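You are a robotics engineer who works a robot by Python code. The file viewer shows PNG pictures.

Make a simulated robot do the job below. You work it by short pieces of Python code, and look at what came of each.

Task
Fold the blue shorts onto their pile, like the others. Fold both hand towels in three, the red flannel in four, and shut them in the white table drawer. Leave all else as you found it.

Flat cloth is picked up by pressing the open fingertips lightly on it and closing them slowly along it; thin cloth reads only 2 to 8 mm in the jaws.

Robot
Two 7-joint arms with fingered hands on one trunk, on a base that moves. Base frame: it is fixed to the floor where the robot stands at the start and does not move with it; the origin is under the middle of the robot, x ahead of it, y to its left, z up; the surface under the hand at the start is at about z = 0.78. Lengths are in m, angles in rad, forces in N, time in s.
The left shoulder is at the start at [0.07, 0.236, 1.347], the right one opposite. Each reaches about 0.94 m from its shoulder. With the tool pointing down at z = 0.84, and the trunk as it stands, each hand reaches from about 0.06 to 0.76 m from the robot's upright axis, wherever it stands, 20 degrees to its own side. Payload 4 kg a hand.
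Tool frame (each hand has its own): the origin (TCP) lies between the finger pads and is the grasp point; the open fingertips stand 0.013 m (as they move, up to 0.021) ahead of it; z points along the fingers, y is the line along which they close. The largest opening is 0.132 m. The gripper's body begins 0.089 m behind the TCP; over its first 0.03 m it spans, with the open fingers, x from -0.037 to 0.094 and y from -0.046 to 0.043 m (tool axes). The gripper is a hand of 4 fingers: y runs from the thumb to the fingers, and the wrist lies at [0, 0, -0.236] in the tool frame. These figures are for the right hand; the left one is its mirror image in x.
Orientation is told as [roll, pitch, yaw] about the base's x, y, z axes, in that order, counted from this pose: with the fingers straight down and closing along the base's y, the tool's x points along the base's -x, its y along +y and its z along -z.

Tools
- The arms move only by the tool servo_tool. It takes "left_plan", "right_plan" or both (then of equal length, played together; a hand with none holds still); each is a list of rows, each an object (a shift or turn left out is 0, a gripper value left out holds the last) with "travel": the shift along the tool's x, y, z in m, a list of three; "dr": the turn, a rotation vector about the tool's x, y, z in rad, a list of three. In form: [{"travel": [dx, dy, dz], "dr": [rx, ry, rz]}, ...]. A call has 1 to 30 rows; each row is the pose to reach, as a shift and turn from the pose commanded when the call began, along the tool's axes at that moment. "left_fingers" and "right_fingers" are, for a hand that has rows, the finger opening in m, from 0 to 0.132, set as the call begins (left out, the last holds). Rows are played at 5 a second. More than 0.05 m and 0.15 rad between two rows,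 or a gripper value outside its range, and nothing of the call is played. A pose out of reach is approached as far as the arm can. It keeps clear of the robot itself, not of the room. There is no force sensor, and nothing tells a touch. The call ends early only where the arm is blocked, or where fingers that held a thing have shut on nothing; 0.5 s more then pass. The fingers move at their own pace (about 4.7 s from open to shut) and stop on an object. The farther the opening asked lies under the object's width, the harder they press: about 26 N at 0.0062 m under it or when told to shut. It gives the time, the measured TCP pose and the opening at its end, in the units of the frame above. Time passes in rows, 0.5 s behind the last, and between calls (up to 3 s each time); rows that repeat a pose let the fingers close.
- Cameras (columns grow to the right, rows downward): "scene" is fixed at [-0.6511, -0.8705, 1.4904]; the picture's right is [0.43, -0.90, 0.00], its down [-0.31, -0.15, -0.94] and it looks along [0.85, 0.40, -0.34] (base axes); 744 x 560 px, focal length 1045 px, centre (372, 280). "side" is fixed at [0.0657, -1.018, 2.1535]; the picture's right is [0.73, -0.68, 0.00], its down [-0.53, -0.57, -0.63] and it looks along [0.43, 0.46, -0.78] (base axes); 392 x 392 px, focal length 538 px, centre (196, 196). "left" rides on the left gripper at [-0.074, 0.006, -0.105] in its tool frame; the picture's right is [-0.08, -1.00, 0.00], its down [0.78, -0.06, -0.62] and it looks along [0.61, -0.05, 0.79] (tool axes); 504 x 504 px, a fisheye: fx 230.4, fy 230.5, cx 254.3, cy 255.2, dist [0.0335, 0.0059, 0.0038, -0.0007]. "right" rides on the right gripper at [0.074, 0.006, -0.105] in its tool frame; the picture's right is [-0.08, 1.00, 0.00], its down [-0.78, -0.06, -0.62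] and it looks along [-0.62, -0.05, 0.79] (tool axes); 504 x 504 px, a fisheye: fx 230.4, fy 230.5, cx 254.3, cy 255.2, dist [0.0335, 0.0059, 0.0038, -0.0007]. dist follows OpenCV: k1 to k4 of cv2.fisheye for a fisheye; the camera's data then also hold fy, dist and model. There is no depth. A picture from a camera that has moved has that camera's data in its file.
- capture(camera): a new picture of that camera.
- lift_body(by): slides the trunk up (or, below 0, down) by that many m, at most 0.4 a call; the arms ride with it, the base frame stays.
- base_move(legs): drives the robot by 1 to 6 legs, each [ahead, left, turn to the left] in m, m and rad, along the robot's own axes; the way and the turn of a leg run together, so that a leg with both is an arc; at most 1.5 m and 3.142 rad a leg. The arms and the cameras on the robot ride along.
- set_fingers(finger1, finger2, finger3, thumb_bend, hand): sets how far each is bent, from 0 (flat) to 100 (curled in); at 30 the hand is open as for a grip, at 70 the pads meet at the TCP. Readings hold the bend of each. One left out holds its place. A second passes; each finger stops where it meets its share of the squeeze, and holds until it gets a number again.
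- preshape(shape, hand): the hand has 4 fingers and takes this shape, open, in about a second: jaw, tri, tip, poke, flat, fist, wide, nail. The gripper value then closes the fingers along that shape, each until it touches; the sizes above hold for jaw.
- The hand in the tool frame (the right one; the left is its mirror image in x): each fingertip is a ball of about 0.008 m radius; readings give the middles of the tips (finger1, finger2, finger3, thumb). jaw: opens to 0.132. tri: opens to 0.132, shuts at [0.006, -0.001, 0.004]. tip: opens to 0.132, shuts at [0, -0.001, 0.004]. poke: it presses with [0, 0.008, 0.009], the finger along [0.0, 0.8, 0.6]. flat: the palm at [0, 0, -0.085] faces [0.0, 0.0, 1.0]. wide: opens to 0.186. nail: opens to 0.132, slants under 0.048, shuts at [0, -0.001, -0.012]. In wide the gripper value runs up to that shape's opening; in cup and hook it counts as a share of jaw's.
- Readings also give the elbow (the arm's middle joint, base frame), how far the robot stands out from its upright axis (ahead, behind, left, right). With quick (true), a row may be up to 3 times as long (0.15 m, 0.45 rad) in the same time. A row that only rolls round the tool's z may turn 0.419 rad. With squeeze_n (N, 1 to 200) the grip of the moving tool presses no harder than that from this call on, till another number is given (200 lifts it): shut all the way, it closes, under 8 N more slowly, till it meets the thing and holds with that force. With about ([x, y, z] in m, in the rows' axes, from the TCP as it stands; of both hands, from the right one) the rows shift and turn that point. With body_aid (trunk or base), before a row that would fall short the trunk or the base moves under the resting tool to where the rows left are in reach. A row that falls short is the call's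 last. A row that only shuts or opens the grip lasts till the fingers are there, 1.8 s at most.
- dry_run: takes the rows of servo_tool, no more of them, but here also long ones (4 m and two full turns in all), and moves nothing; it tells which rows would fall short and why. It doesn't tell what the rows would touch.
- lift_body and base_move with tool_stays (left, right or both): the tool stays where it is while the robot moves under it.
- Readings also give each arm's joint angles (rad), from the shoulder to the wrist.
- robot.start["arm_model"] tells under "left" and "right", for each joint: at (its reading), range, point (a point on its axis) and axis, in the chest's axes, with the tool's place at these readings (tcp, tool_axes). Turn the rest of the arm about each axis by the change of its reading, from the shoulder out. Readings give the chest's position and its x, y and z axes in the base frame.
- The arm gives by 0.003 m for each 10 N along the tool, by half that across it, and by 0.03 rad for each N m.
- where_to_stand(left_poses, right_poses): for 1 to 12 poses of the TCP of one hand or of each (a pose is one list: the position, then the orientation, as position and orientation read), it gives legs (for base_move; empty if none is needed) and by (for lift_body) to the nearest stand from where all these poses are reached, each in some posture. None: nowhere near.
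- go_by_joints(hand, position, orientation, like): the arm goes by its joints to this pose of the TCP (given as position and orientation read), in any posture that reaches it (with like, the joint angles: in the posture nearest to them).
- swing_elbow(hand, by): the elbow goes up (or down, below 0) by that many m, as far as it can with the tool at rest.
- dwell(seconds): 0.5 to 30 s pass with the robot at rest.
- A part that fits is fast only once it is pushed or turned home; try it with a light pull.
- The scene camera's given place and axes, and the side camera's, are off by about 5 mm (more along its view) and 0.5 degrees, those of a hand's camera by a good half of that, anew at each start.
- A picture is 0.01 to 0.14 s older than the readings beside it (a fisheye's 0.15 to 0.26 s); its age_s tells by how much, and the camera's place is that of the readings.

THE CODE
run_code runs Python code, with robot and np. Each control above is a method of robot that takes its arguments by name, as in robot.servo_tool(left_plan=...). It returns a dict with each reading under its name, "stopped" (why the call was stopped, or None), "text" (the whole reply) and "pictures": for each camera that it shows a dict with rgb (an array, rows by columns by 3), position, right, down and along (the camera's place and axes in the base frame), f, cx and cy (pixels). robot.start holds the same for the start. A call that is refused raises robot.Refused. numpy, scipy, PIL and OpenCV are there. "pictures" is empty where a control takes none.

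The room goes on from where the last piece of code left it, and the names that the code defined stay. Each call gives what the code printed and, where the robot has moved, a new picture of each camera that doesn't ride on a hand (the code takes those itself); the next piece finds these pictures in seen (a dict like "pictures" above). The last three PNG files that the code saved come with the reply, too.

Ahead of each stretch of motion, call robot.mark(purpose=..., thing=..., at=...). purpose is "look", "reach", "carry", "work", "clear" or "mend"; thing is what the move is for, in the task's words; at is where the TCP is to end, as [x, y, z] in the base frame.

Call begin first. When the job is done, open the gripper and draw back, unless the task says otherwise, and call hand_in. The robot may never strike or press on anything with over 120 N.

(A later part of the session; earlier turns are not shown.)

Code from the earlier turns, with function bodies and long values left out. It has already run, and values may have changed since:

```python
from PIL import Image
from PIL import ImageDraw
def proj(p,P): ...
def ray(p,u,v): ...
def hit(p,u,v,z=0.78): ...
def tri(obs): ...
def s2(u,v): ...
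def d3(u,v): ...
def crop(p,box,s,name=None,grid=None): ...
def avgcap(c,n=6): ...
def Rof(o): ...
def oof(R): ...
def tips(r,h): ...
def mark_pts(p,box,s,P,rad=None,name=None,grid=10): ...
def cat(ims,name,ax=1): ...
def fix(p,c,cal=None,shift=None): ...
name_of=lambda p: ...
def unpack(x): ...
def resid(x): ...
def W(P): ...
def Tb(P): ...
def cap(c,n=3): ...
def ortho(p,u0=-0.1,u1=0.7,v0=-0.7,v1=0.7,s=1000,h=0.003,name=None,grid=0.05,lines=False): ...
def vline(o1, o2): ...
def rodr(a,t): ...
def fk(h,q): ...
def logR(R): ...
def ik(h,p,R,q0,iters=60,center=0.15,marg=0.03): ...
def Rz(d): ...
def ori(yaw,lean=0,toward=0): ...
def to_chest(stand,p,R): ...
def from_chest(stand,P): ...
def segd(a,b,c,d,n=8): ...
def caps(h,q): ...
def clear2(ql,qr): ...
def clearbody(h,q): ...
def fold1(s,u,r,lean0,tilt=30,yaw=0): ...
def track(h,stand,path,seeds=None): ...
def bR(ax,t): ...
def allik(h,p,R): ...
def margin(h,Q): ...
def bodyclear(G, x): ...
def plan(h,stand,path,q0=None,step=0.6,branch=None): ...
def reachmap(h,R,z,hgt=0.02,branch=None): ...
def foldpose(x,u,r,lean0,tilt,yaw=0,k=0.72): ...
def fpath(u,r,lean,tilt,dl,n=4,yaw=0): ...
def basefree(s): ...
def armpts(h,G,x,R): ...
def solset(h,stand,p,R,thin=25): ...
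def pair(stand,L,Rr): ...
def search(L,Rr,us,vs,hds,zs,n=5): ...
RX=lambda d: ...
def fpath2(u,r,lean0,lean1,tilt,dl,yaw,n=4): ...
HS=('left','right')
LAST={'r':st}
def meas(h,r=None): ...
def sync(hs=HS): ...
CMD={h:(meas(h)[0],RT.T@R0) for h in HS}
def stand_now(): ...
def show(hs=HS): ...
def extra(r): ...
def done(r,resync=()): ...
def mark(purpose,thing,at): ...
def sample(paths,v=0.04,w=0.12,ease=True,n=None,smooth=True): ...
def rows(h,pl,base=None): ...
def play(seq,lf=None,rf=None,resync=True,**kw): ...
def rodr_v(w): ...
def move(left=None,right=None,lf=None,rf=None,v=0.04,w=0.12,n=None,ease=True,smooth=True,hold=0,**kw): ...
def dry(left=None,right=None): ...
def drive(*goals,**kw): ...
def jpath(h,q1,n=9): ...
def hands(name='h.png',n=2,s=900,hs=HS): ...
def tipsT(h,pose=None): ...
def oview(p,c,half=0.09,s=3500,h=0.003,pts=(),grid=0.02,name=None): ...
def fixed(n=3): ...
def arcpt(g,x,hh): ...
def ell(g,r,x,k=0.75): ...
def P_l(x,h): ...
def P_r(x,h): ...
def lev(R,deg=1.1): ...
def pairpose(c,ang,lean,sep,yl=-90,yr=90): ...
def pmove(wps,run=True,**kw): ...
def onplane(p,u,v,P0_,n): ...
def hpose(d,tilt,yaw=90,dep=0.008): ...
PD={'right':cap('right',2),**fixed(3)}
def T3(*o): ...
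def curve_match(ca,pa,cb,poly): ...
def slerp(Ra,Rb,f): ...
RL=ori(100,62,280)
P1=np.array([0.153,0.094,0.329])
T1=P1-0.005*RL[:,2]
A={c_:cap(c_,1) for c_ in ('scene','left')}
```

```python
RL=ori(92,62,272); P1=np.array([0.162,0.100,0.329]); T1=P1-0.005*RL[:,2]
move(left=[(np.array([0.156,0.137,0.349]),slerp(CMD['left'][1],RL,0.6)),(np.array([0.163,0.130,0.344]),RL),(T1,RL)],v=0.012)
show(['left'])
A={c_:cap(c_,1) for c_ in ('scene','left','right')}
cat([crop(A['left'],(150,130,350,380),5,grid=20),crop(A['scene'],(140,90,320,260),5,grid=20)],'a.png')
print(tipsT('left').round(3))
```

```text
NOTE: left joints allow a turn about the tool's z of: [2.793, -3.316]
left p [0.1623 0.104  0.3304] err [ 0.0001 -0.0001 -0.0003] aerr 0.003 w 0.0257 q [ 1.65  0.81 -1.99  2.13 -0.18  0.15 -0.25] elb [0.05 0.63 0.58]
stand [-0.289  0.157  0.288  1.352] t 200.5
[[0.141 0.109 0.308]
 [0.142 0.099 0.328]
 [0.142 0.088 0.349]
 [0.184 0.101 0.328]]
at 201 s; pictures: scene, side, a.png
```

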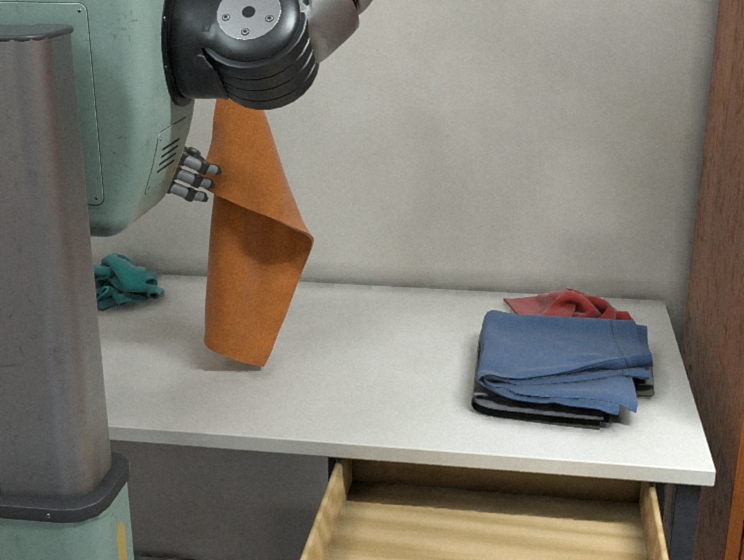

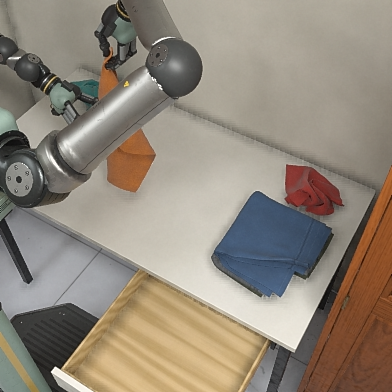

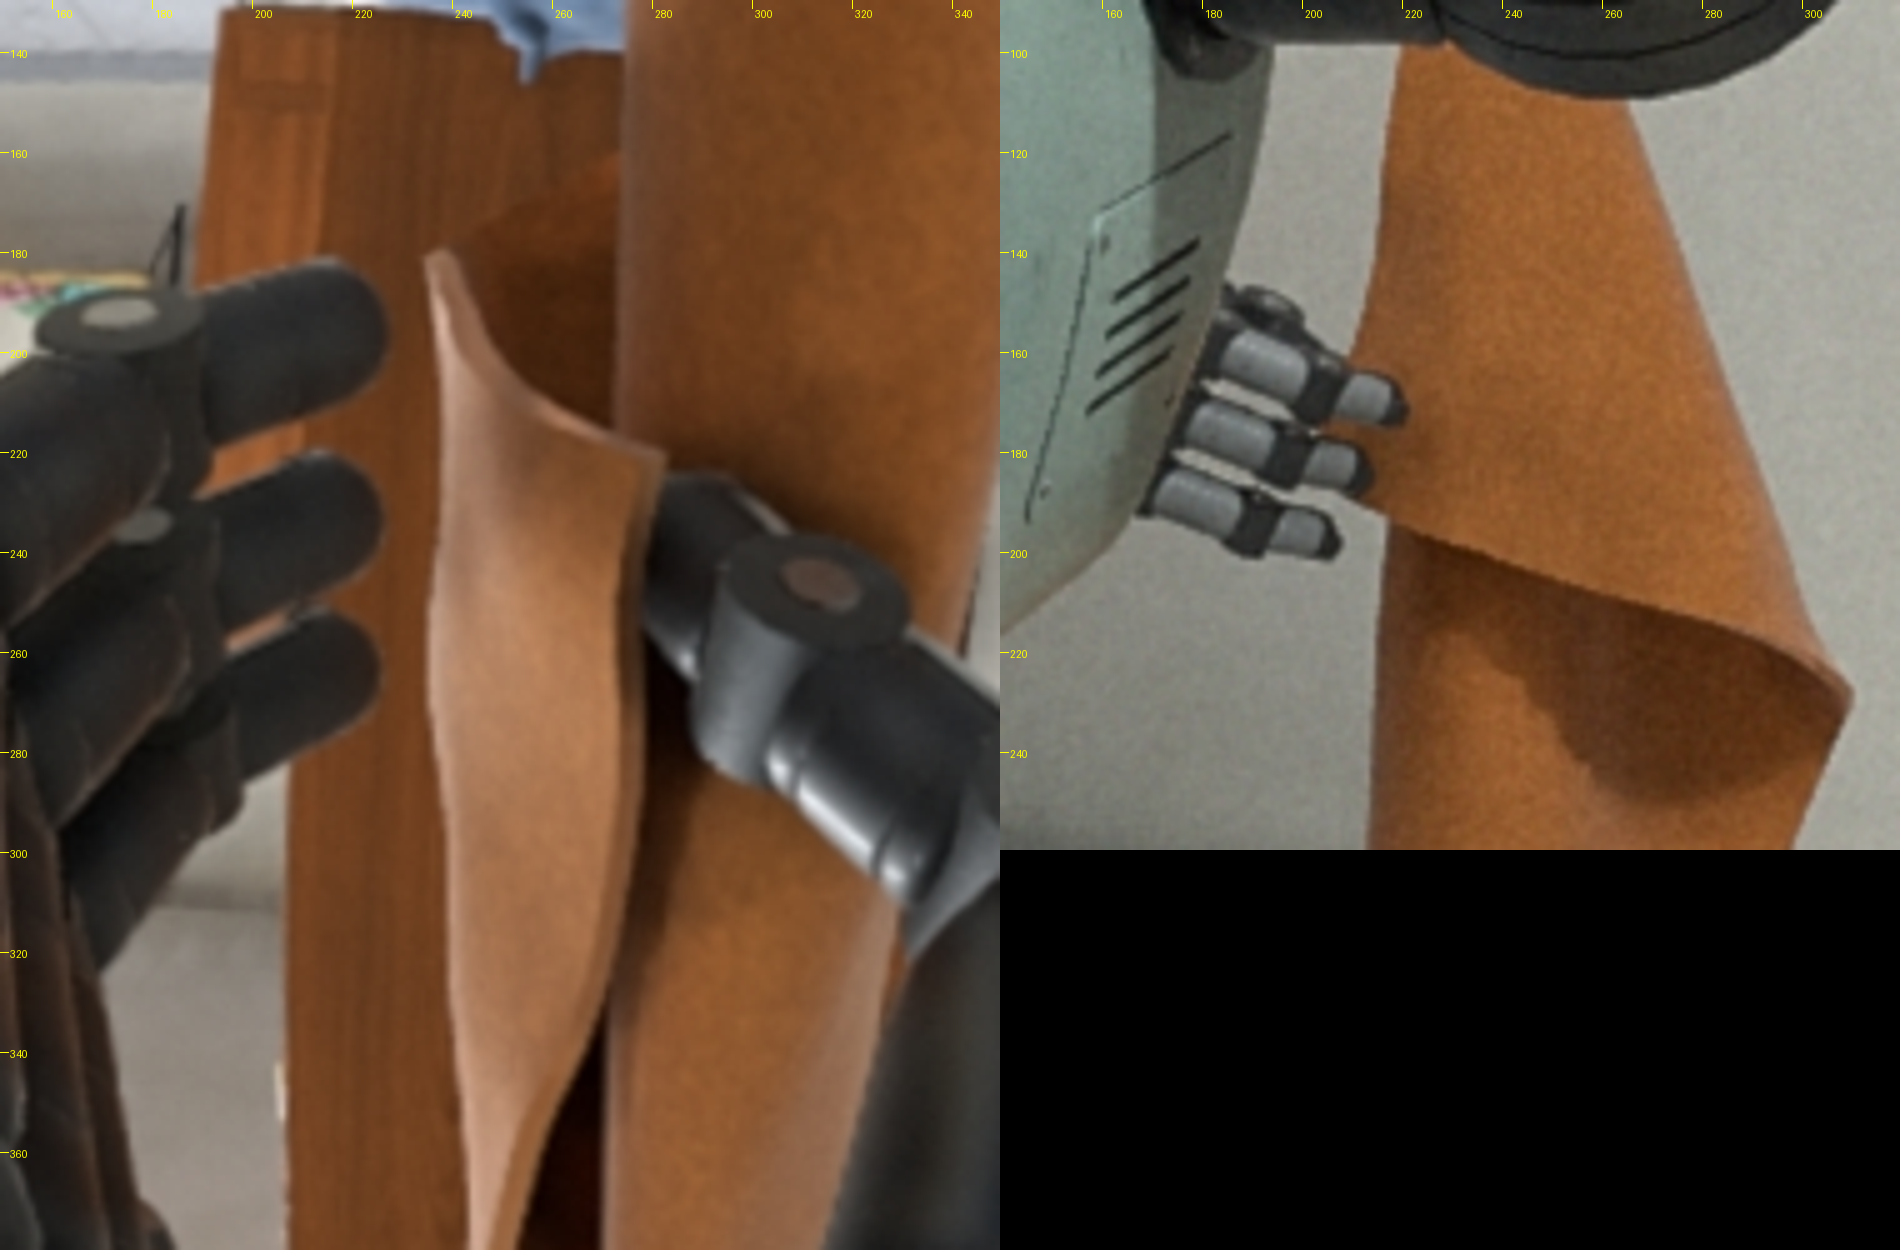

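```python
print(T3(('left',282,221),('scene',203,187)))
T2=T1+np.array([-0.001,-0.006,0.005])
move(left=[(T2,RL)],n=2)
move(left=[(T2,RL)],n=1,lf=0.0,hold=5,squeeze_n=12)
show()
A={c_:cap(c_,1) for c_ in ('scene','left','right')}
cat([crop(A['left'],(150,130,350,380),5,grid=20),crop(A['scene'],(140,90,320,260),5,grid=20)],'a.png')
print(np.round(LAST['r']['left_fingertips'],4),np.round(LAST['r']['right_fingertips'],4))
```

```text
(array([0.176, 0.121, 0.315]), array([0.0036, 0.0036]))
NOTE: left joints allow a turn about the tool's z of: [2.793, -3.316]
NOTE: left joints allow a turn about the tool's z of: [2.793, -3.316]
left p [0.161  0.0982 0.3368] err [ 0.0001 -0.0001  0.0001] aerr 0.002 w 0.0 q [ 1.67  0.79 -2.    2.14 -0.18  0.14 -0.22] elb [0.05 0.62 0.58]
right p [0.2095 0.08   0.5441] err [ 0.     -0.0001 -0.0003] aerr 0.002 w 0.0194 q [ 2.44  0.68 -2.04  1.8  -0.92  0.94 -1.7 ] elb [-0.01 -0.27  0.78]
stand [-0.289  0.157  0.288  1.35 ] t 207.5
[[-0.0225  0.0029  0.0046]
 [ 0.0006  0.0111  0.0067]
 [ 0.0228  0.002   0.0051]
 [ 0.0002 -0.0095  0.0051]] [[ 0.0229  0.0295  0.0054]
 [-0.0006  0.0181  0.0086]
 [-0.0228  0.0294  0.0049]
 [ 0.0002  0.0056 -0.0007]]
at 208 s; pictures: scene, side, a.png
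```

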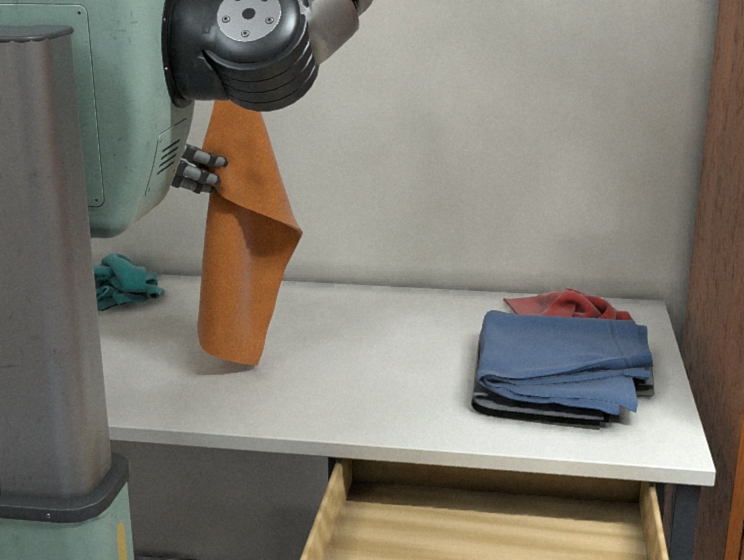

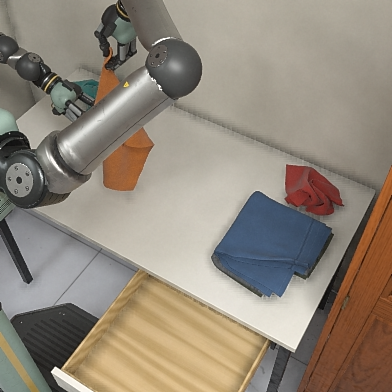

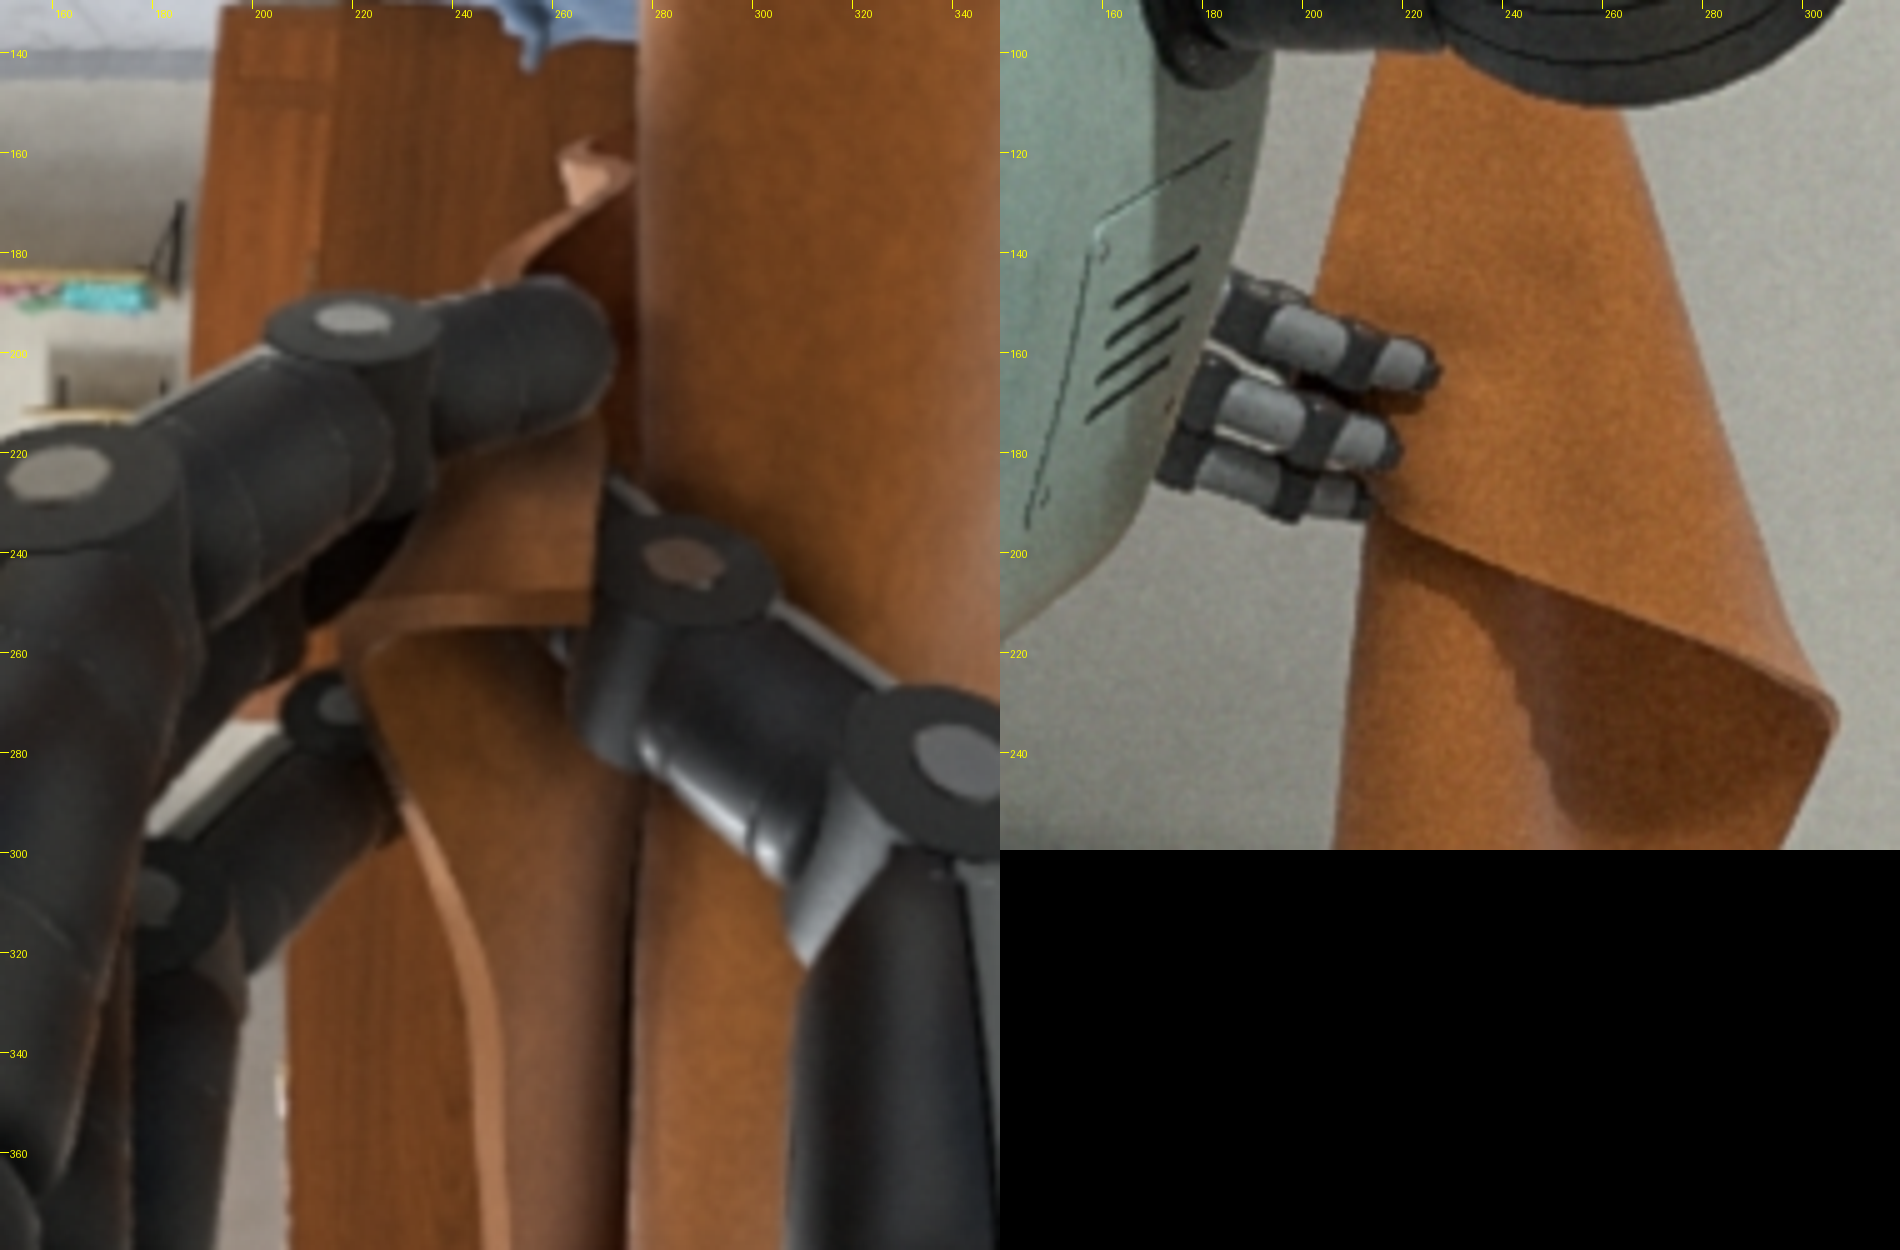

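```python
def pinchpt(h):
    t=np.array(LAST['r'][h+'_fingertips']); return (t[1]+t[3])/2
OFF={h:pinchpt(h) for h in HS}; print(OFF)
def hp(h,P,head=0,fl=0,il=0,yaw=90):
    s=1 if h=='right' else -1
    R=Rz(head)@rodr(np.array([0,-1.,0]),np.radians(fl))@rodr(np.array([1.,0,0]),np.radians(s*il))@ori(yaw)
    return (np.array(P,float)-R@OFF[h],R)
def pin(h,pose=None):
    p,R=pose or CMD[h]; return p+R@OFF[h]
a=pin('right'); b=pin('left'); print(a,b,np.linalg.norm(a-b))
print(hp('right',(0,0,0),0,20,10)[1][:,2],hp('left',(0,0,0),0,20,10)[1][:,2])
aE=np.array([0.15,0.055,0.49]); SEP=0.205
RRe=hp('right',aE,0,15,8)[1]; RLe=hp('left',aE,0,15,3)[1]
d0=(b-a)/np.linalg.norm(b-a); d1=np.array([0,1.,0]); L0=np.linalg.norm(a-b)
PL=[];PR=[]
for f in (0.25,0.5,0.75,1.0):
    om=np.arccos(d0@d1); d=(np.sin((1-f)*om)*d0+np.sin(f*om)*d1)/np.sin(om)
    aa=a+(aE-a)*f; bb=aa+d*((L0+(SEP-L0)*f)-0.012*np.sin(np.pi*f))
    Rr_=slerp(CMD['right'][1],RRe,f); Rl_=slerp(CMD['left'][1],RLe,f)
    PR.append((aa-Rr_@OFF['right'],Rr_)); PL.append((bb-Rl_@OFF['left'],Rl_)); print(aa.round(3),bb.round(3))
r=dry(PL,PR)
```

```text
{'left': array([0.0004, 0.0008, 0.0059]), 'right': array([-0.0002,  0.0119,  0.004 ])}
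[0.2087 0.0717 0.5352] [0.1604 0.0928 0.3342] 0.20775840451631022
[ 0.3368  0.1736 -0.9254] [ 0.3368 -0.1736 -0.9254]
[0.194 0.068 0.524] [0.153 0.157 0.352]
[0.179 0.063 0.513] [0.149 0.208 0.386]
[0.165 0.059 0.501] [0.148 0.243 0.432]
[0.15  0.055 0.49 ] [0.15 0.26 0.49]
NOTE: every row is in reach | left fingertips at the last pose, as now bent (base frame): [[0.544, 0.148, 1.273], [0.535, 0.121, 1.265], [0.556, 0.103, 1.275], [0.552, 0.126, 1.272]] | right fingertips at the last pose, as now bent (base frame): [[0.595, -0.1, 1.262], [0.6, -0.075, 1.264], [0.581, -0.057, 1.268], [0.61, -0.073, 1.277]]
at 210 s; pictures: scene, side
```

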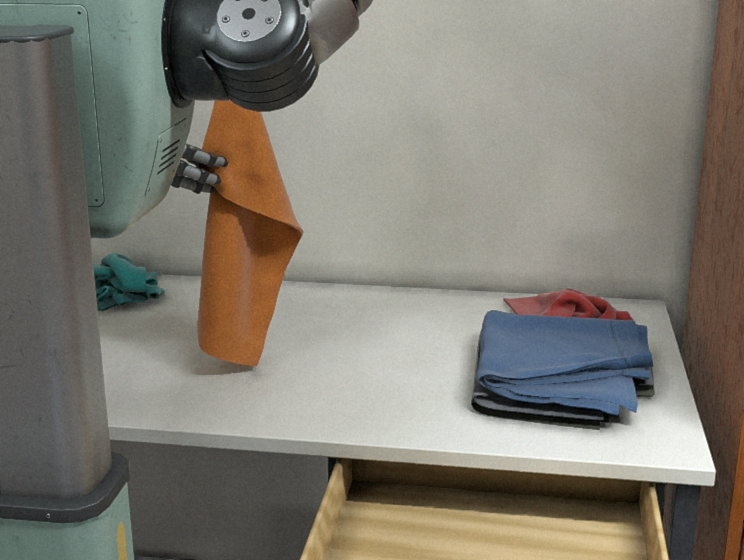

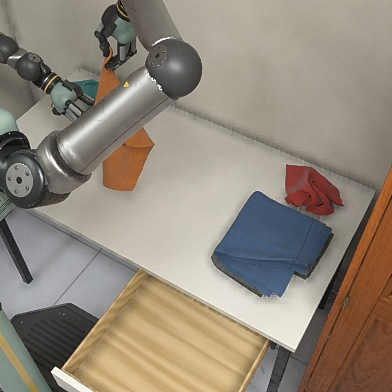

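```python
show()
mark('work','orange hand towel (spread by two corners)',PL[-1][0])
move(left=PL,right=PR,v=0.03,w=0.11)
show()
print(np.round(LAST['r']['left_fingertips'],4),np.round(LAST['r']['right_fingertips'],4))
A={c_:cap(c_,1) for c_ in ('scene','side','left','right')}
cat([crop(A['left'],(0,0,504,504),2,grid=50).resize((940,940)),crop(A['right'],(0,0,504,504),2,grid=50).resize((940,940))],'b.png')
```

```text
left p [0.161  0.0982 0.3368] err [ 0.0001 -0.0001  0.0001] aerr 0.002 w 0.0 q [ 1.67  0.79 -2.    2.14 -0.18  0.14 -0.22] elb [0.05 0.62 0.58]
right p [0.2095 0.08   0.5441] err [ 0.     -0.0001 -0.0003] aerr 0.002 w 0.0194 q [ 2.44  0.68 -2.04  1.8  -0.92  0.94 -1.7 ] elb [-0.01 -0.27  0.78]
stand [-0.289  0.157  0.288  1.35 ] t 207.5
NOTE: left joints allow a turn about the tool's z of: [3.142, -2.793] | right joints allow a turn about the tool's z of: [2.967, -3.142]
left p [0.1494 0.2618 0.4947] err [ 0.0001  0.0003 -0.0004] aerr 0.003 w 0.0 q [ 2.56  0.56 -1.9   2.23 -1.18  0.51  0.11] elb [-0.04  0.55  0.82]
right p [0.1608 0.0533 0.4969] err [ 0.0001 -0.0003  0.    ] aerr 0.002 w 0.0192 q [ 2.5   0.66 -1.86  2.22 -1.2   0.49  0.05] elb [-0.03 -0.26  0.8 ]
stand [-0.289  0.157  0.288  1.351] t 214.0
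[[-0.0229 -0.0048  0.0017]
 [-0.0003  0.0138  0.0072]
 [ 0.0233 -0.0057  0.0015]
 [ 0.0004 -0.0051  0.0041]] [[ 0.0229  0.0295  0.0054]
 [ 0.0001  0.0187  0.0085]
 [-0.0228  0.0294  0.0049]
 [ 0.0002  0.0056 -0.0007]]
at 215 s; pictures: scene, side, b.png
```

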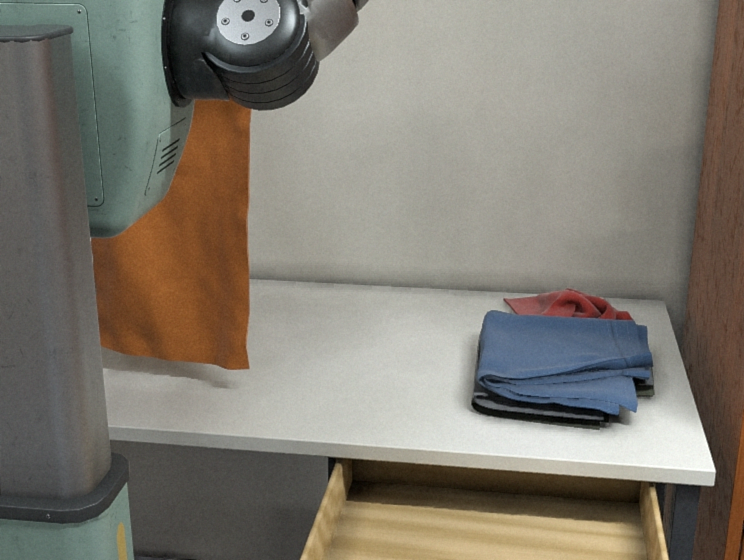

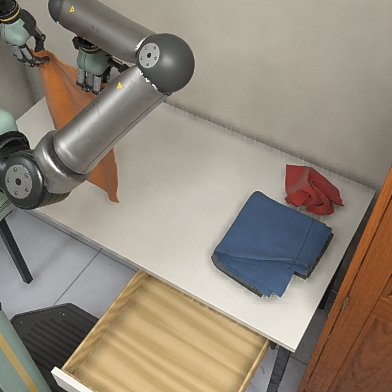

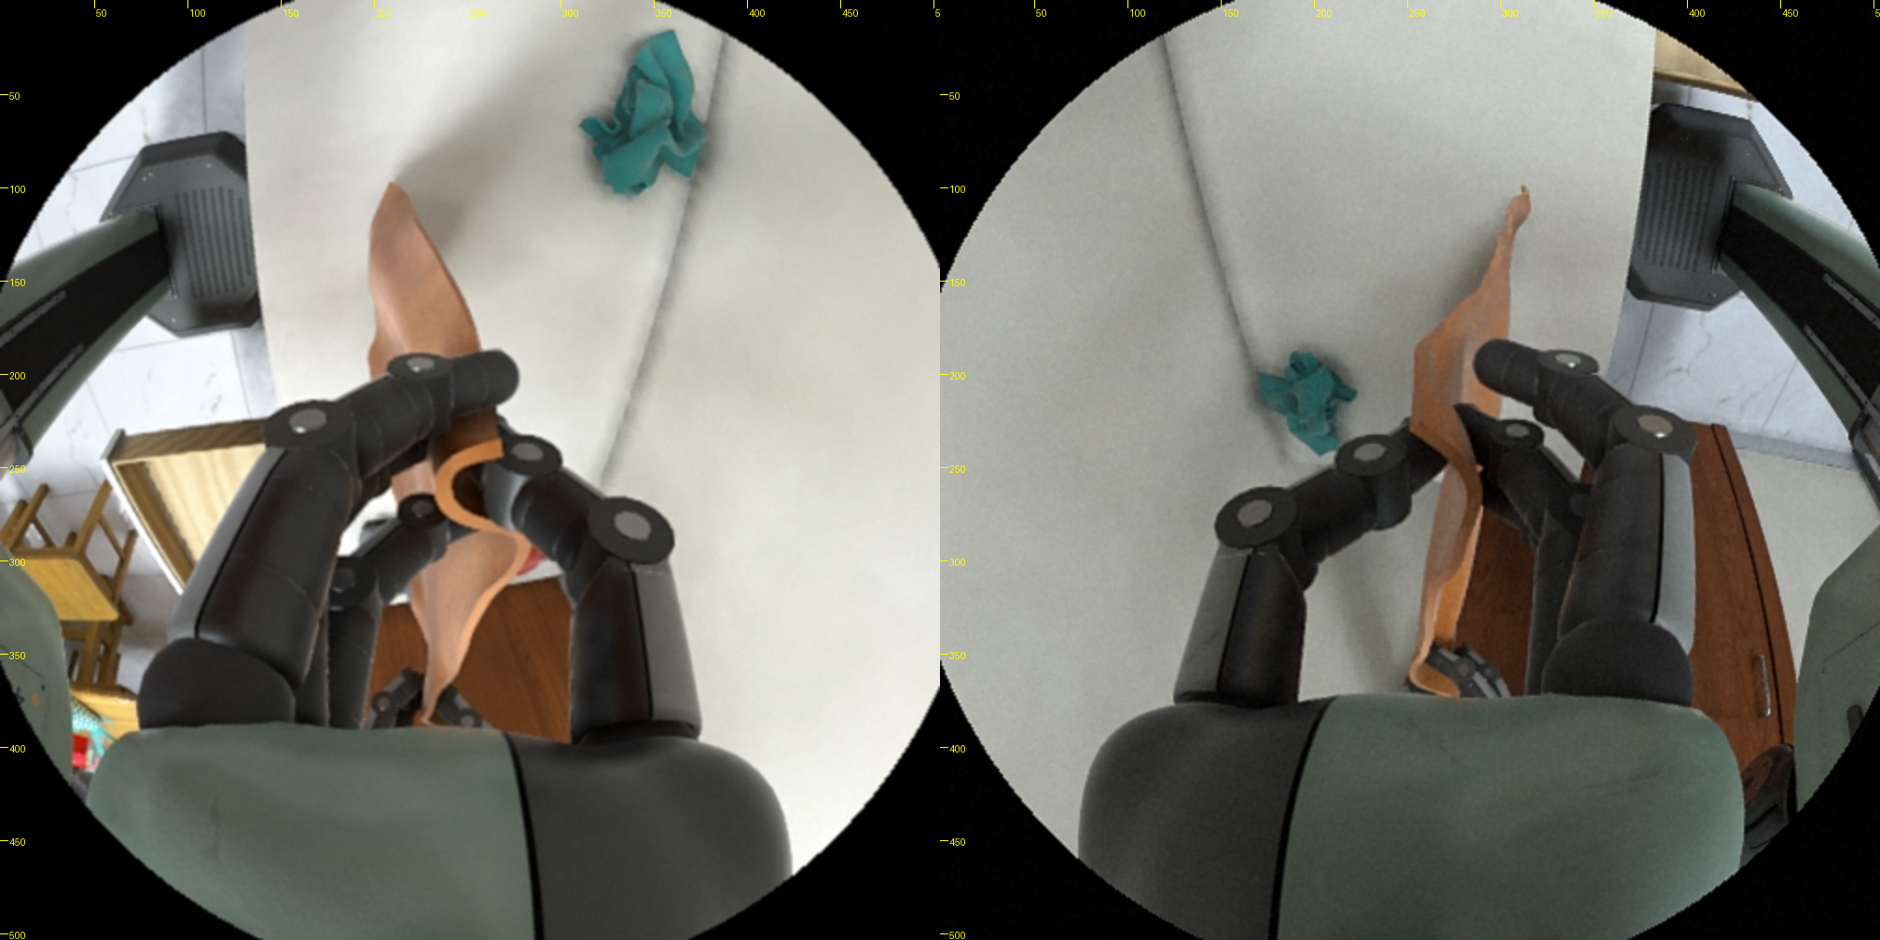

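```python
print('RB',T3(('scene',248,369),('side',118,202),('right',313,99)))
print('RB2',T3(('scene',248,369),('right',313,99)))
P=fixed(3)
cat([crop(P['scene'],(290,440,700,560),4,grid=20),crop(P['side'],(40,255,290,392),6,grid=20)],'a.png',0)
crop(P['scene'],(80,90,280,400),4,'b.png',grid=20)
print(type(PD), PD.keys() if isinstance(PD,dict) else None)
for c in ('scene','side'): print(c,Tb(P[c]['position']))
```

```text
RB (array([0.138, 0.051, 0.036]), array([0.0021, 0.0049, 0.0068]))
RB2 (array([0.141, 0.049, 0.035]), array([0.0043, 0.0043]))
<class 'dict'> dict_keys(['right', 'scene', 'side'])
scene [-1.2789 -0.3543  0.7093]
side [-0.6346 -0.6959  1.3739]
at 217 s; pictures: a.png, b.png
```

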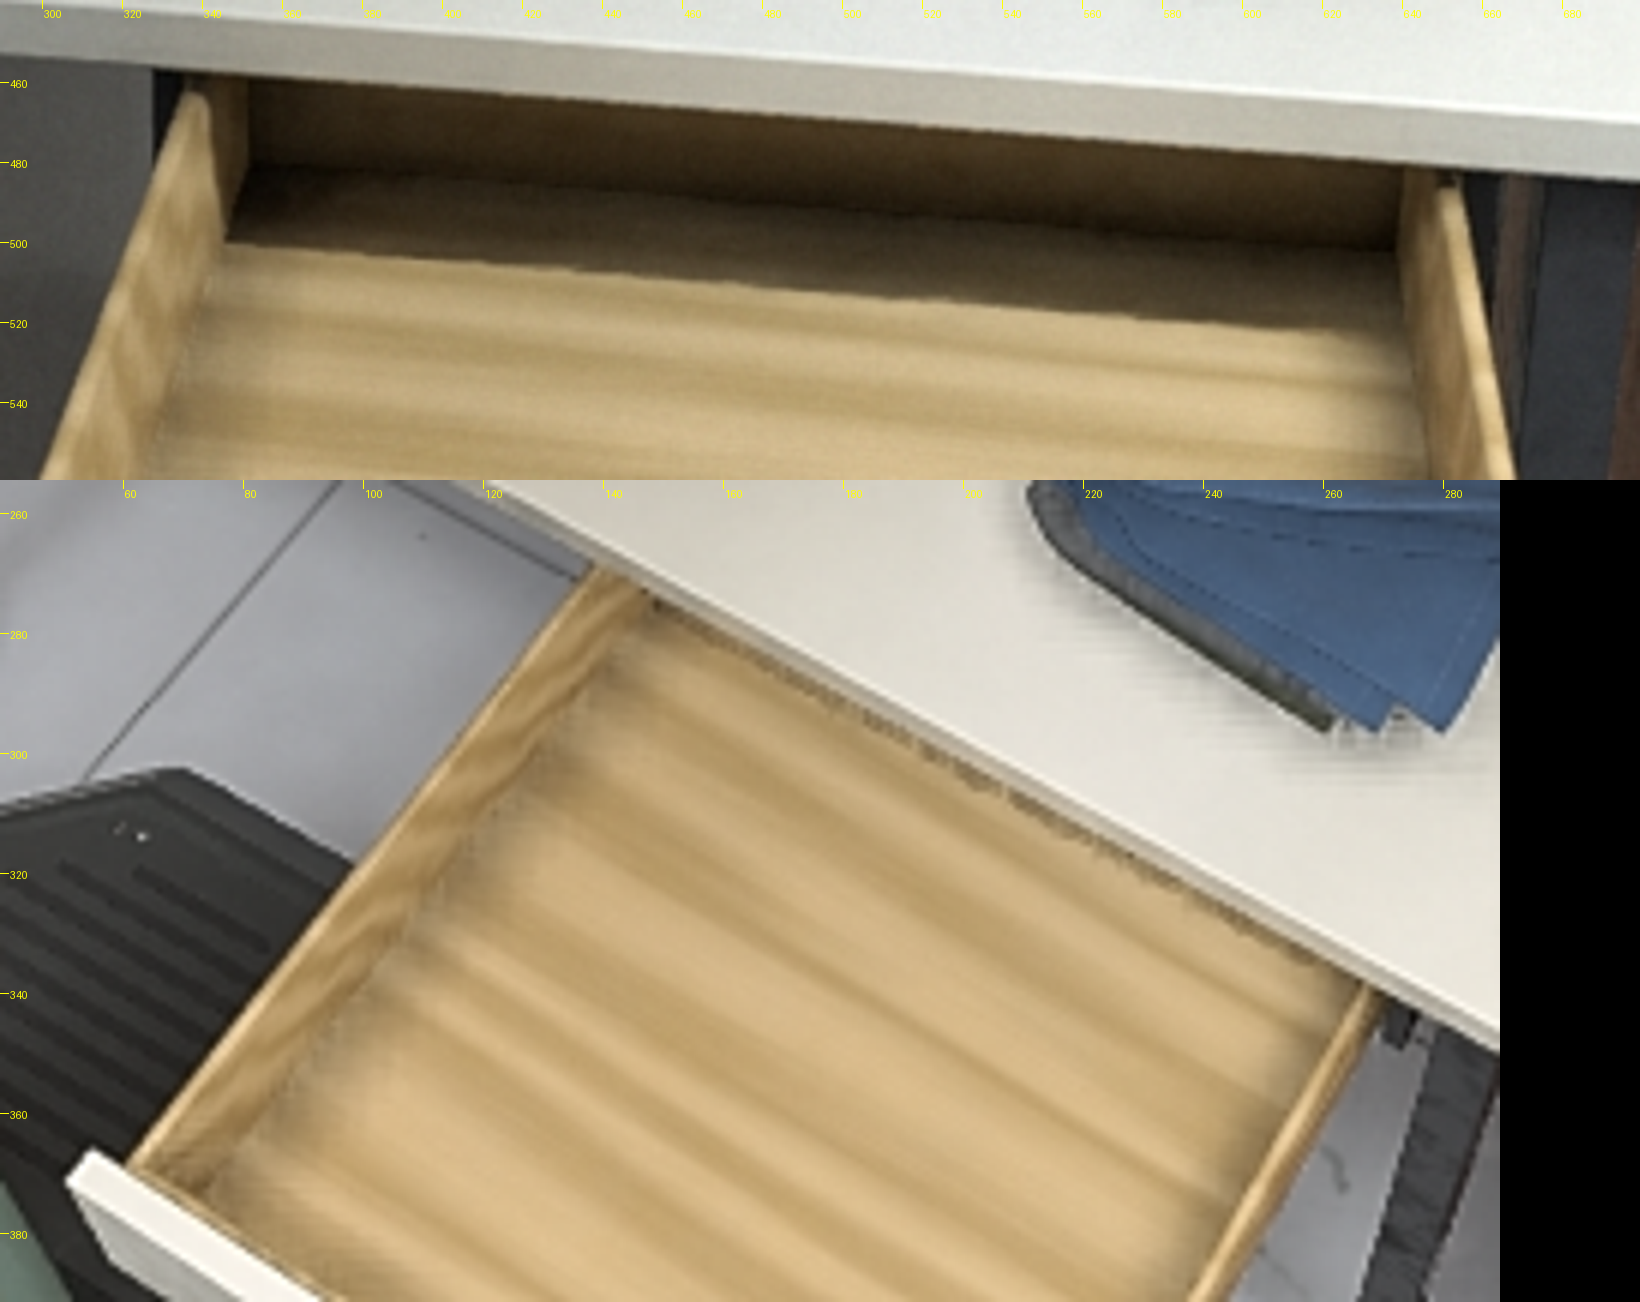

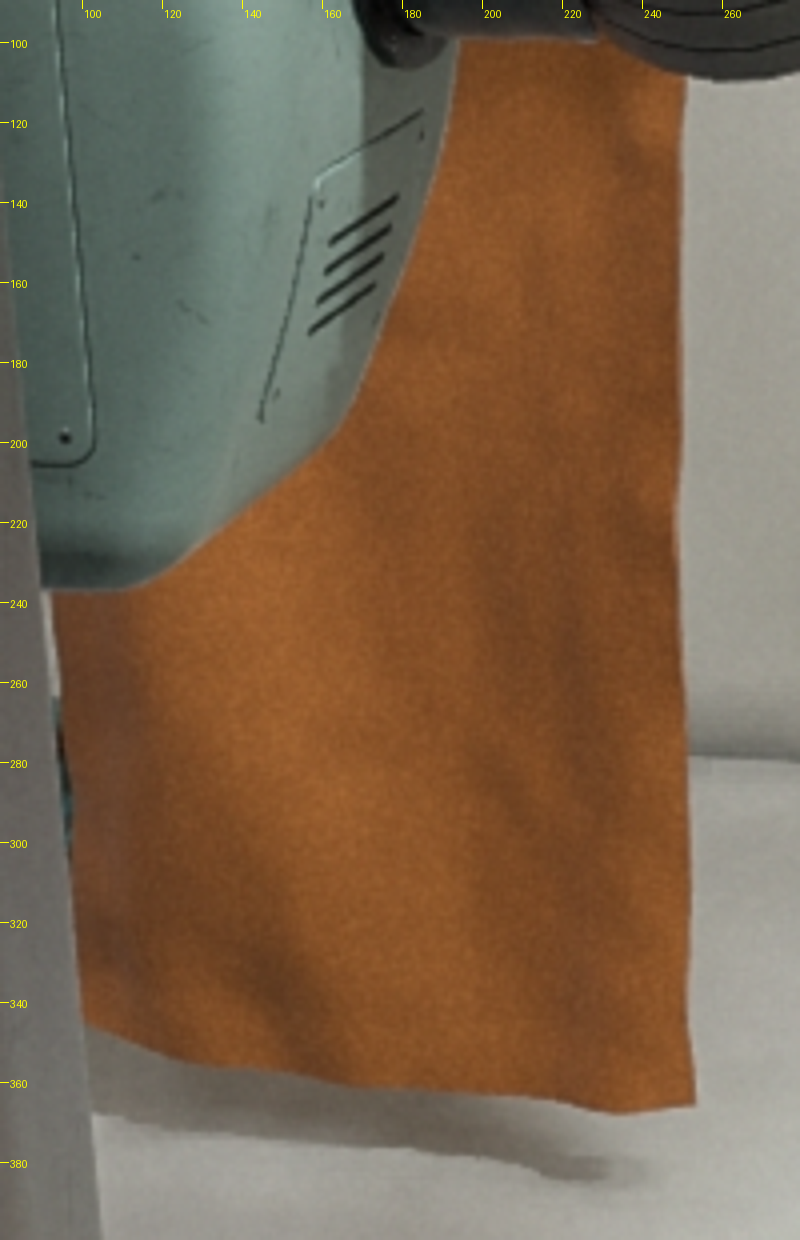

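```python
A=P
print('left floor edge',curve_match('scene',[(346,500),(334,527),(321,555)],'side',[(149,274),(74,372)]))
print('left wall top',curve_match('scene',[(337,466),(320,515),(303,556)],'side',[(141,268),(62,369)]))
print('right wall top',curve_match('scene',[(652,488),(659,520),(666,556)],'side',[(268,339),(239,391)]))
def hitT(p,u,v,h):
    o=np.array(p['position']); d=ray(p,u,v); d=d if np.ndim(d)==1 and len(d)==3 else d[1]
    t=(0.78+h-o[2])/d[2]; return Tb(o+t*np.array(d)).round(3)
for h in (-0.11,-0.115,-0.12):
    print(h,[hitT(P['scene'],*q,h) for q in [(352,481),(346,500),(321,555),(639,502),(641,522),(647,555)]],[hitT(P['side'],*q,h) for q in [(149,274),(74,372)]])
print('front top',[hitT(P['side'],*q,-0.035) for q in [(55,366),(51,371),(92,391)]])
```

```text
left floor edge [[ 0.016 -0.121 -0.104  0.   ]
 [ 0.02  -0.101 -0.154  0.   ]
 [ 0.026 -0.08  -0.208  0.   ]]
left wall top [[ 0.013 -0.109 -0.047  0.001]
 [-0.123 -0.111 -0.043  0.   ]
 [-0.176 -0.099 -0.07   0.   ]]
right wall top [[ 0.002 -0.545 -0.036  0.   ]
 [-0.078 -0.545 -0.035  0.   ]
 [-0.16  -0.545 -0.033  0.   ]]
-0.11 [array([ 0.08 , -0.118, -0.11 ]), array([ 0.026, -0.119, -0.11 ]), array([-0.114, -0.109, -0.11 ]), array([ 0.087, -0.541, -0.11 ]), array([ 0.034, -0.539, -0.11 ]), array([-0.047, -0.54 , -0.11 ])] [array([ 0.036, -0.119, -0.11 ]), array([-0.333, -0.116, -0.11 ])]
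-0.115 [array([ 0.088, -0.117, -0.115]), array([ 0.034, -0.117, -0.115]), array([-0.107, -0.108, -0.115]), array([ 0.095, -0.542, -0.115]), array([ 0.042, -0.54 , -0.115]), array([-0.039, -0.541, -0.115])] [array([ 0.038, -0.117, -0.115]), array([-0.332, -0.114, -0.115])]
-0.12 [array([ 0.097, -0.115, -0.12 ]), array([ 0.042, -0.116, -0.12 ]), array([-0.099, -0.107, -0.12 ]), array([ 0.103, -0.543, -0.12 ]), array([ 0.05 , -0.542, -0.12 ]), array([-0.031, -0.543, -0.12 ])] [array([ 0.041, -0.115, -0.12 ]), array([-0.331, -0.112, -0.12 ])]
front top [array([-0.362, -0.092, -0.035]), array([-0.378, -0.091, -0.035]), array([-0.363, -0.217, -0.035])]
at 217 s; pictures: none, as the robot has not moved
```

```python
import time
try:
    import numba; print('numba ok')
except Exception as e: print('no numba')
def sim2d(path,Lp=0.455,Lg=0.018,mu=0.3,mu2=0.9,th=0.003,ds=0.0091,speed=0.10,snap=(),tail=0.6):
    """path: rows (x,z,lean_deg) of the pinch; node 0 is the pinch. lean>0: cloth leaves toward -x"""
    path=np.array(path,float); n=int(round(Lp/ds)); ds=Lp/n; g=9.81
    seg=np.linalg.norm(np.diff(path[:,:2],axis=0),axis=1); T=np.r_[0,np.cumsum(seg/speed)]
    X=np.c_[np.full(n+1,path[0,0]),path[0,1]-np.arange(n+1)*ds]; V=np.zeros_like(X)
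    ks=60*g/ds/ds; kb=g*Lg**3/ds**4; dt=0.8/np.sqrt(4*ks+16*kb)*2*0.8; kc=ks*0.02
    N=int((T[-1]+tail)/dt); out=[]; marks=list(T[1:])+[T[-1]+tail-2*dt]; I=J=np.zeros(0,int)
    for it in range(N):
        t=it*dt
        if it%10==0:
            p0=np.array([np.interp(t,T,path[:,k]) for k in range(3)]); p1=np.array([np.interp(t+10*dt,T,path[:,k]) for k in range(3)])
        p=p0+(p1-p0)*(it%10)/10; X[0]=p[:2]; a=np.radians(p[2])
        F=np.zeros_like(X); F[:,1]-=g
        E=X[1:]-X[:-1]; l=np.sqrt((E*E).sum(1)); Tn=E/l[:,None]
        f=(ks*(l-ds)+40*((V[1:]-V[:-1])*Tn).sum(1))[:,None]*Tn; F[:-1]+=f; F[1:]-=f
        ang=np.arctan2(Tn[:,1],Tn[:,0]); d=np.diff(np.r_[-np.pi/2-a,ang]); d=(d+np.pi)%(2*np.pi)-np.pi
        M=kb*ds*d; q=(np.r_[M[1:],0]-M)[:,None]*np.c_[-Tn[:,1],Tn[:,0]]; F[1:]+=q; F[:-1]-=q
        pen=np.maximum(th/2-X[:,1],0); fn=np.maximum(kc*pen-60*V[:,1]*(pen>0),0); F[:,1]+=fn; F[:,0]-=np.clip(V[:,0]*0.4/dt,-mu*fn,mu*fn)
        if it%100==0:
            mid=(X[1:]+X[:-1])/2; D=np.linalg.norm(X[:,None]-mid[None],axis=-1); ii=np.arange(n+1)[:,None]-np.arange(n)[None]
            I,J=np.nonzero((D<ds*0.5+th+0.006)&((ii>3)|(ii<-2)))
        if len(I):
            r=X[I]-X[J]; s=(r*Tn[J]).sum(1)/l[J]; nn=np.c_[-Tn[J,1],Tn[J,0]]; h=(r*nn).sum(1); k=(s>=0)&(s<1)&(np.abs(h)<th)
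            if k.any():
                i,j,s,h=I[k],J[k],s[k][:,None],h[k]; nn=nn[k]*np.sign(h)[:,None]; vr=V[i]-(1-s)*V[j]-s*V[j+1]
                fn=np.maximum(kc*(th-np.abs(h))-30*(vr*nn).sum(1),0); ft=-np.clip((vr*Tn[j]).sum(1)*0.15/dt,-mu2*fn,mu2*fn)
                f=fn[:,None]*nn+ft[:,None]*Tn[j]; np.add.at(F,i,f); np.add.at(F,j,-(1-s)*f); np.add.at(F,j+1,-s*f)
        V+=dt*(F-3*V); V[0]=(p1-p0)[:2]/(10*dt); X+=dt*V
        if marks and t>=marks[0]: marks.pop(0); out.append(X.copy())
    return out
def drawsim(outs,name,s=1400):
    ims=[]
    for out in outs:
        im=Image.new('RGB',(int(0.32*s),int(0.36*s)),'white'); d=ImageDraw.Draw(im)
        for x in (0,0.05,0.1,0.15,0.2): d.line([((x+0.07)*s,0),((x+0.07)*s,im.height)],fill=(220,220,220))
        for k,X in enumerate(out):
            c=(0,0,0) if k==len(out)-1 else tuple(int(z) for z in (255*k/len(out),150,255-255*k/len(out)))
            d.line([((x+0.07)*s,(0.35-z)*s) for x,z in X],fill=c,width=2 if k==len(out)-1 else 1)
        ims.append(im)
    return cat(ims,name)
def folds(X):
    x=X[::-1,0]; k=[i for i in range(1,len(x)-1) if (x[i]-x[i-1])*(x[i+1]-x[i])<0]
    return 'free %.3f'%x[0],[round(x[i],3) for i in k],'pinch %.3f'%x[-1],'h %.3f'%X[5:,1].max()
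Lp=0.455
path=[(-0.012,Lp+0.005,0),(0.005,Lp-0.008,0),(0.15,Lp-0.13,0),(0.07,Lp-0.165,0),(-0.005,Lp-0.275,0),(0.065,Lp-0.315,15),(0.137,0.035,35)]
outs=[]
for Lg in (0.012,0.02):
    t0=time.time(); o=sim2d(path,Lg=Lg); outs.append(o); print(Lg,folds(o[-1]),time.time()-t0)
drawsim(outs,'a.png')
```

```text
no numba
0.012 ('free -0.019', [0.127, 0.0, 0.143], 'pinch 0.137', 'h 0.013') 3.4419474601745605
0.02 ('free -0.016', [0.131, -0.004], 'pinch 0.137', 'h 0.022') 3.033463954925537
at 217 s; pictures: a.png
```

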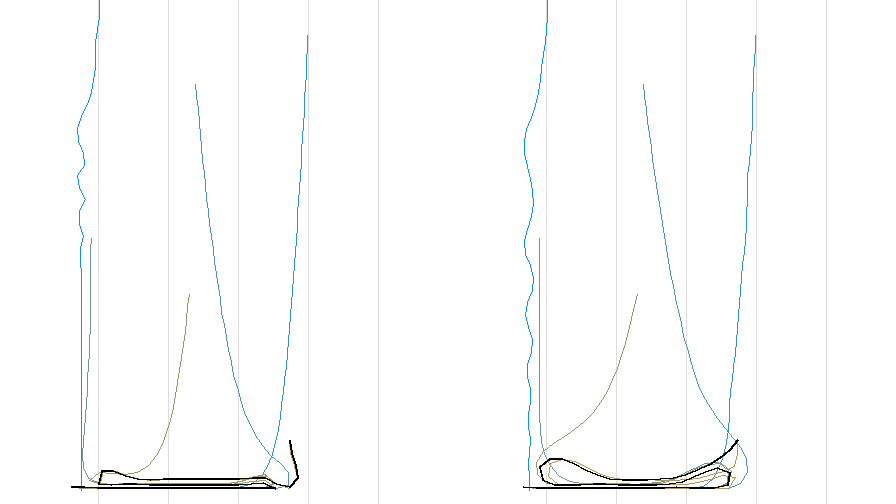

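```python
path=[(-0.008,Lp+0.005,0),(0.025,Lp-0.012,0),(0.165,Lp-0.135,0),(0.08,Lp-0.172,0),(-0.005,Lp-0.292,0),(0.07,Lp-0.332,15),(0.135,0.035,30)]
outs=[]
for Lg in (0.014,0.02,0.027):
    o=sim2d(path,Lg=Lg,speed=0.07); outs.append(o); print(Lg,folds(o[-1]))
drawsim(outs,'a.png')
def zposes(path,v0,uc,zf,sep,sg=1,fl0=12,ilL=-7,ilR=-7,head=-90):
    L=[];R=[]
    for x,z,ln in path:
        fl=fl0+(sg*ln-fl0)*(ln/path[-1][2])
        L.append(hp('left',(uc+sep/2,v0+sg*x,zf+z),head,fl,ilL)); R.append(hp('right',(uc-sep/2,v0+sg*x,zf+z),head,fl,ilR))
    return L,R
OFF={h:pinchpt(h) for h in HS}
L,R=zposes(path,-0.505,-0.2025,-0.112,0.205)
for vs in (0.0,0.05,0.1):
  for tr in (1.35,1.25):
    st=(-0.2,vs,-90,tr)
    print(vs,tr,[pair(st,l,r)[:4] if pair(st,l,r) else None for l,r in ((L[0],R[0]),(L[2],R[2]),(L[4],R[4]),(L[6],R[6]))])
```

```text
0.014 ('free -0.003', [0.141, 0.001, 0.14], 'pinch 0.135', 'h 0.016')
0.02 ('free -0.006', [0.141, 0.001], 'pinch 0.135', 'h 0.022')
0.027 ('free -0.007', [0.147, 0.012], 'pinch 0.135', 'h 0.028')
0.0 1.35 [(0.11, 0.12, 0.14, 0.04), (0.04, 0.07, 0.05, 0.01), (0.17, 0.32, 0.38, 0.06), (0.17, 0.38, 0.41, 0.06)]
0.0 1.25 [(0.11, 0.11, 0.11, 0.04), (0.02, 0.02, 0.03, 0.04), (0.1, 0.12, 0.13, 0.03), (0.17, 0.34, 0.37, 0.06)]
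0.05 1.35 [(0.08, 0.08, 0.3, 0.03), (0.07, 0.12, 0.12, 0.02), (0.17, 0.36, 0.37, 0.06), (0.17, 0.5, 0.5, 0.06)]
0.05 1.25 [(0.07, 0.12, 0.13, 0.02), (0.12, 0.14, 0.15, 0.04), (0.12, 0.37, 0.12, 0.06), (0.17, 0.5, 0.5, 0.06)]
0.1 1.35 [(0.07, 0.09, 0.08, 0.02), (0.08, 0.1, 0.35, 0.03), (0.17, 0.43, 0.45, 0.06), (0.17, 0.5, 0.5, 0.06)]
0.1 1.25 [(0.04, 0.06, 0.07, 0.01), (0.12, 0.14, 0.15, 0.04), (0.17, 0.39, 0.19, 0.06), (0.17, 0.5, 0.5, 0.06)]
at 217 s; pictures: a.png
```

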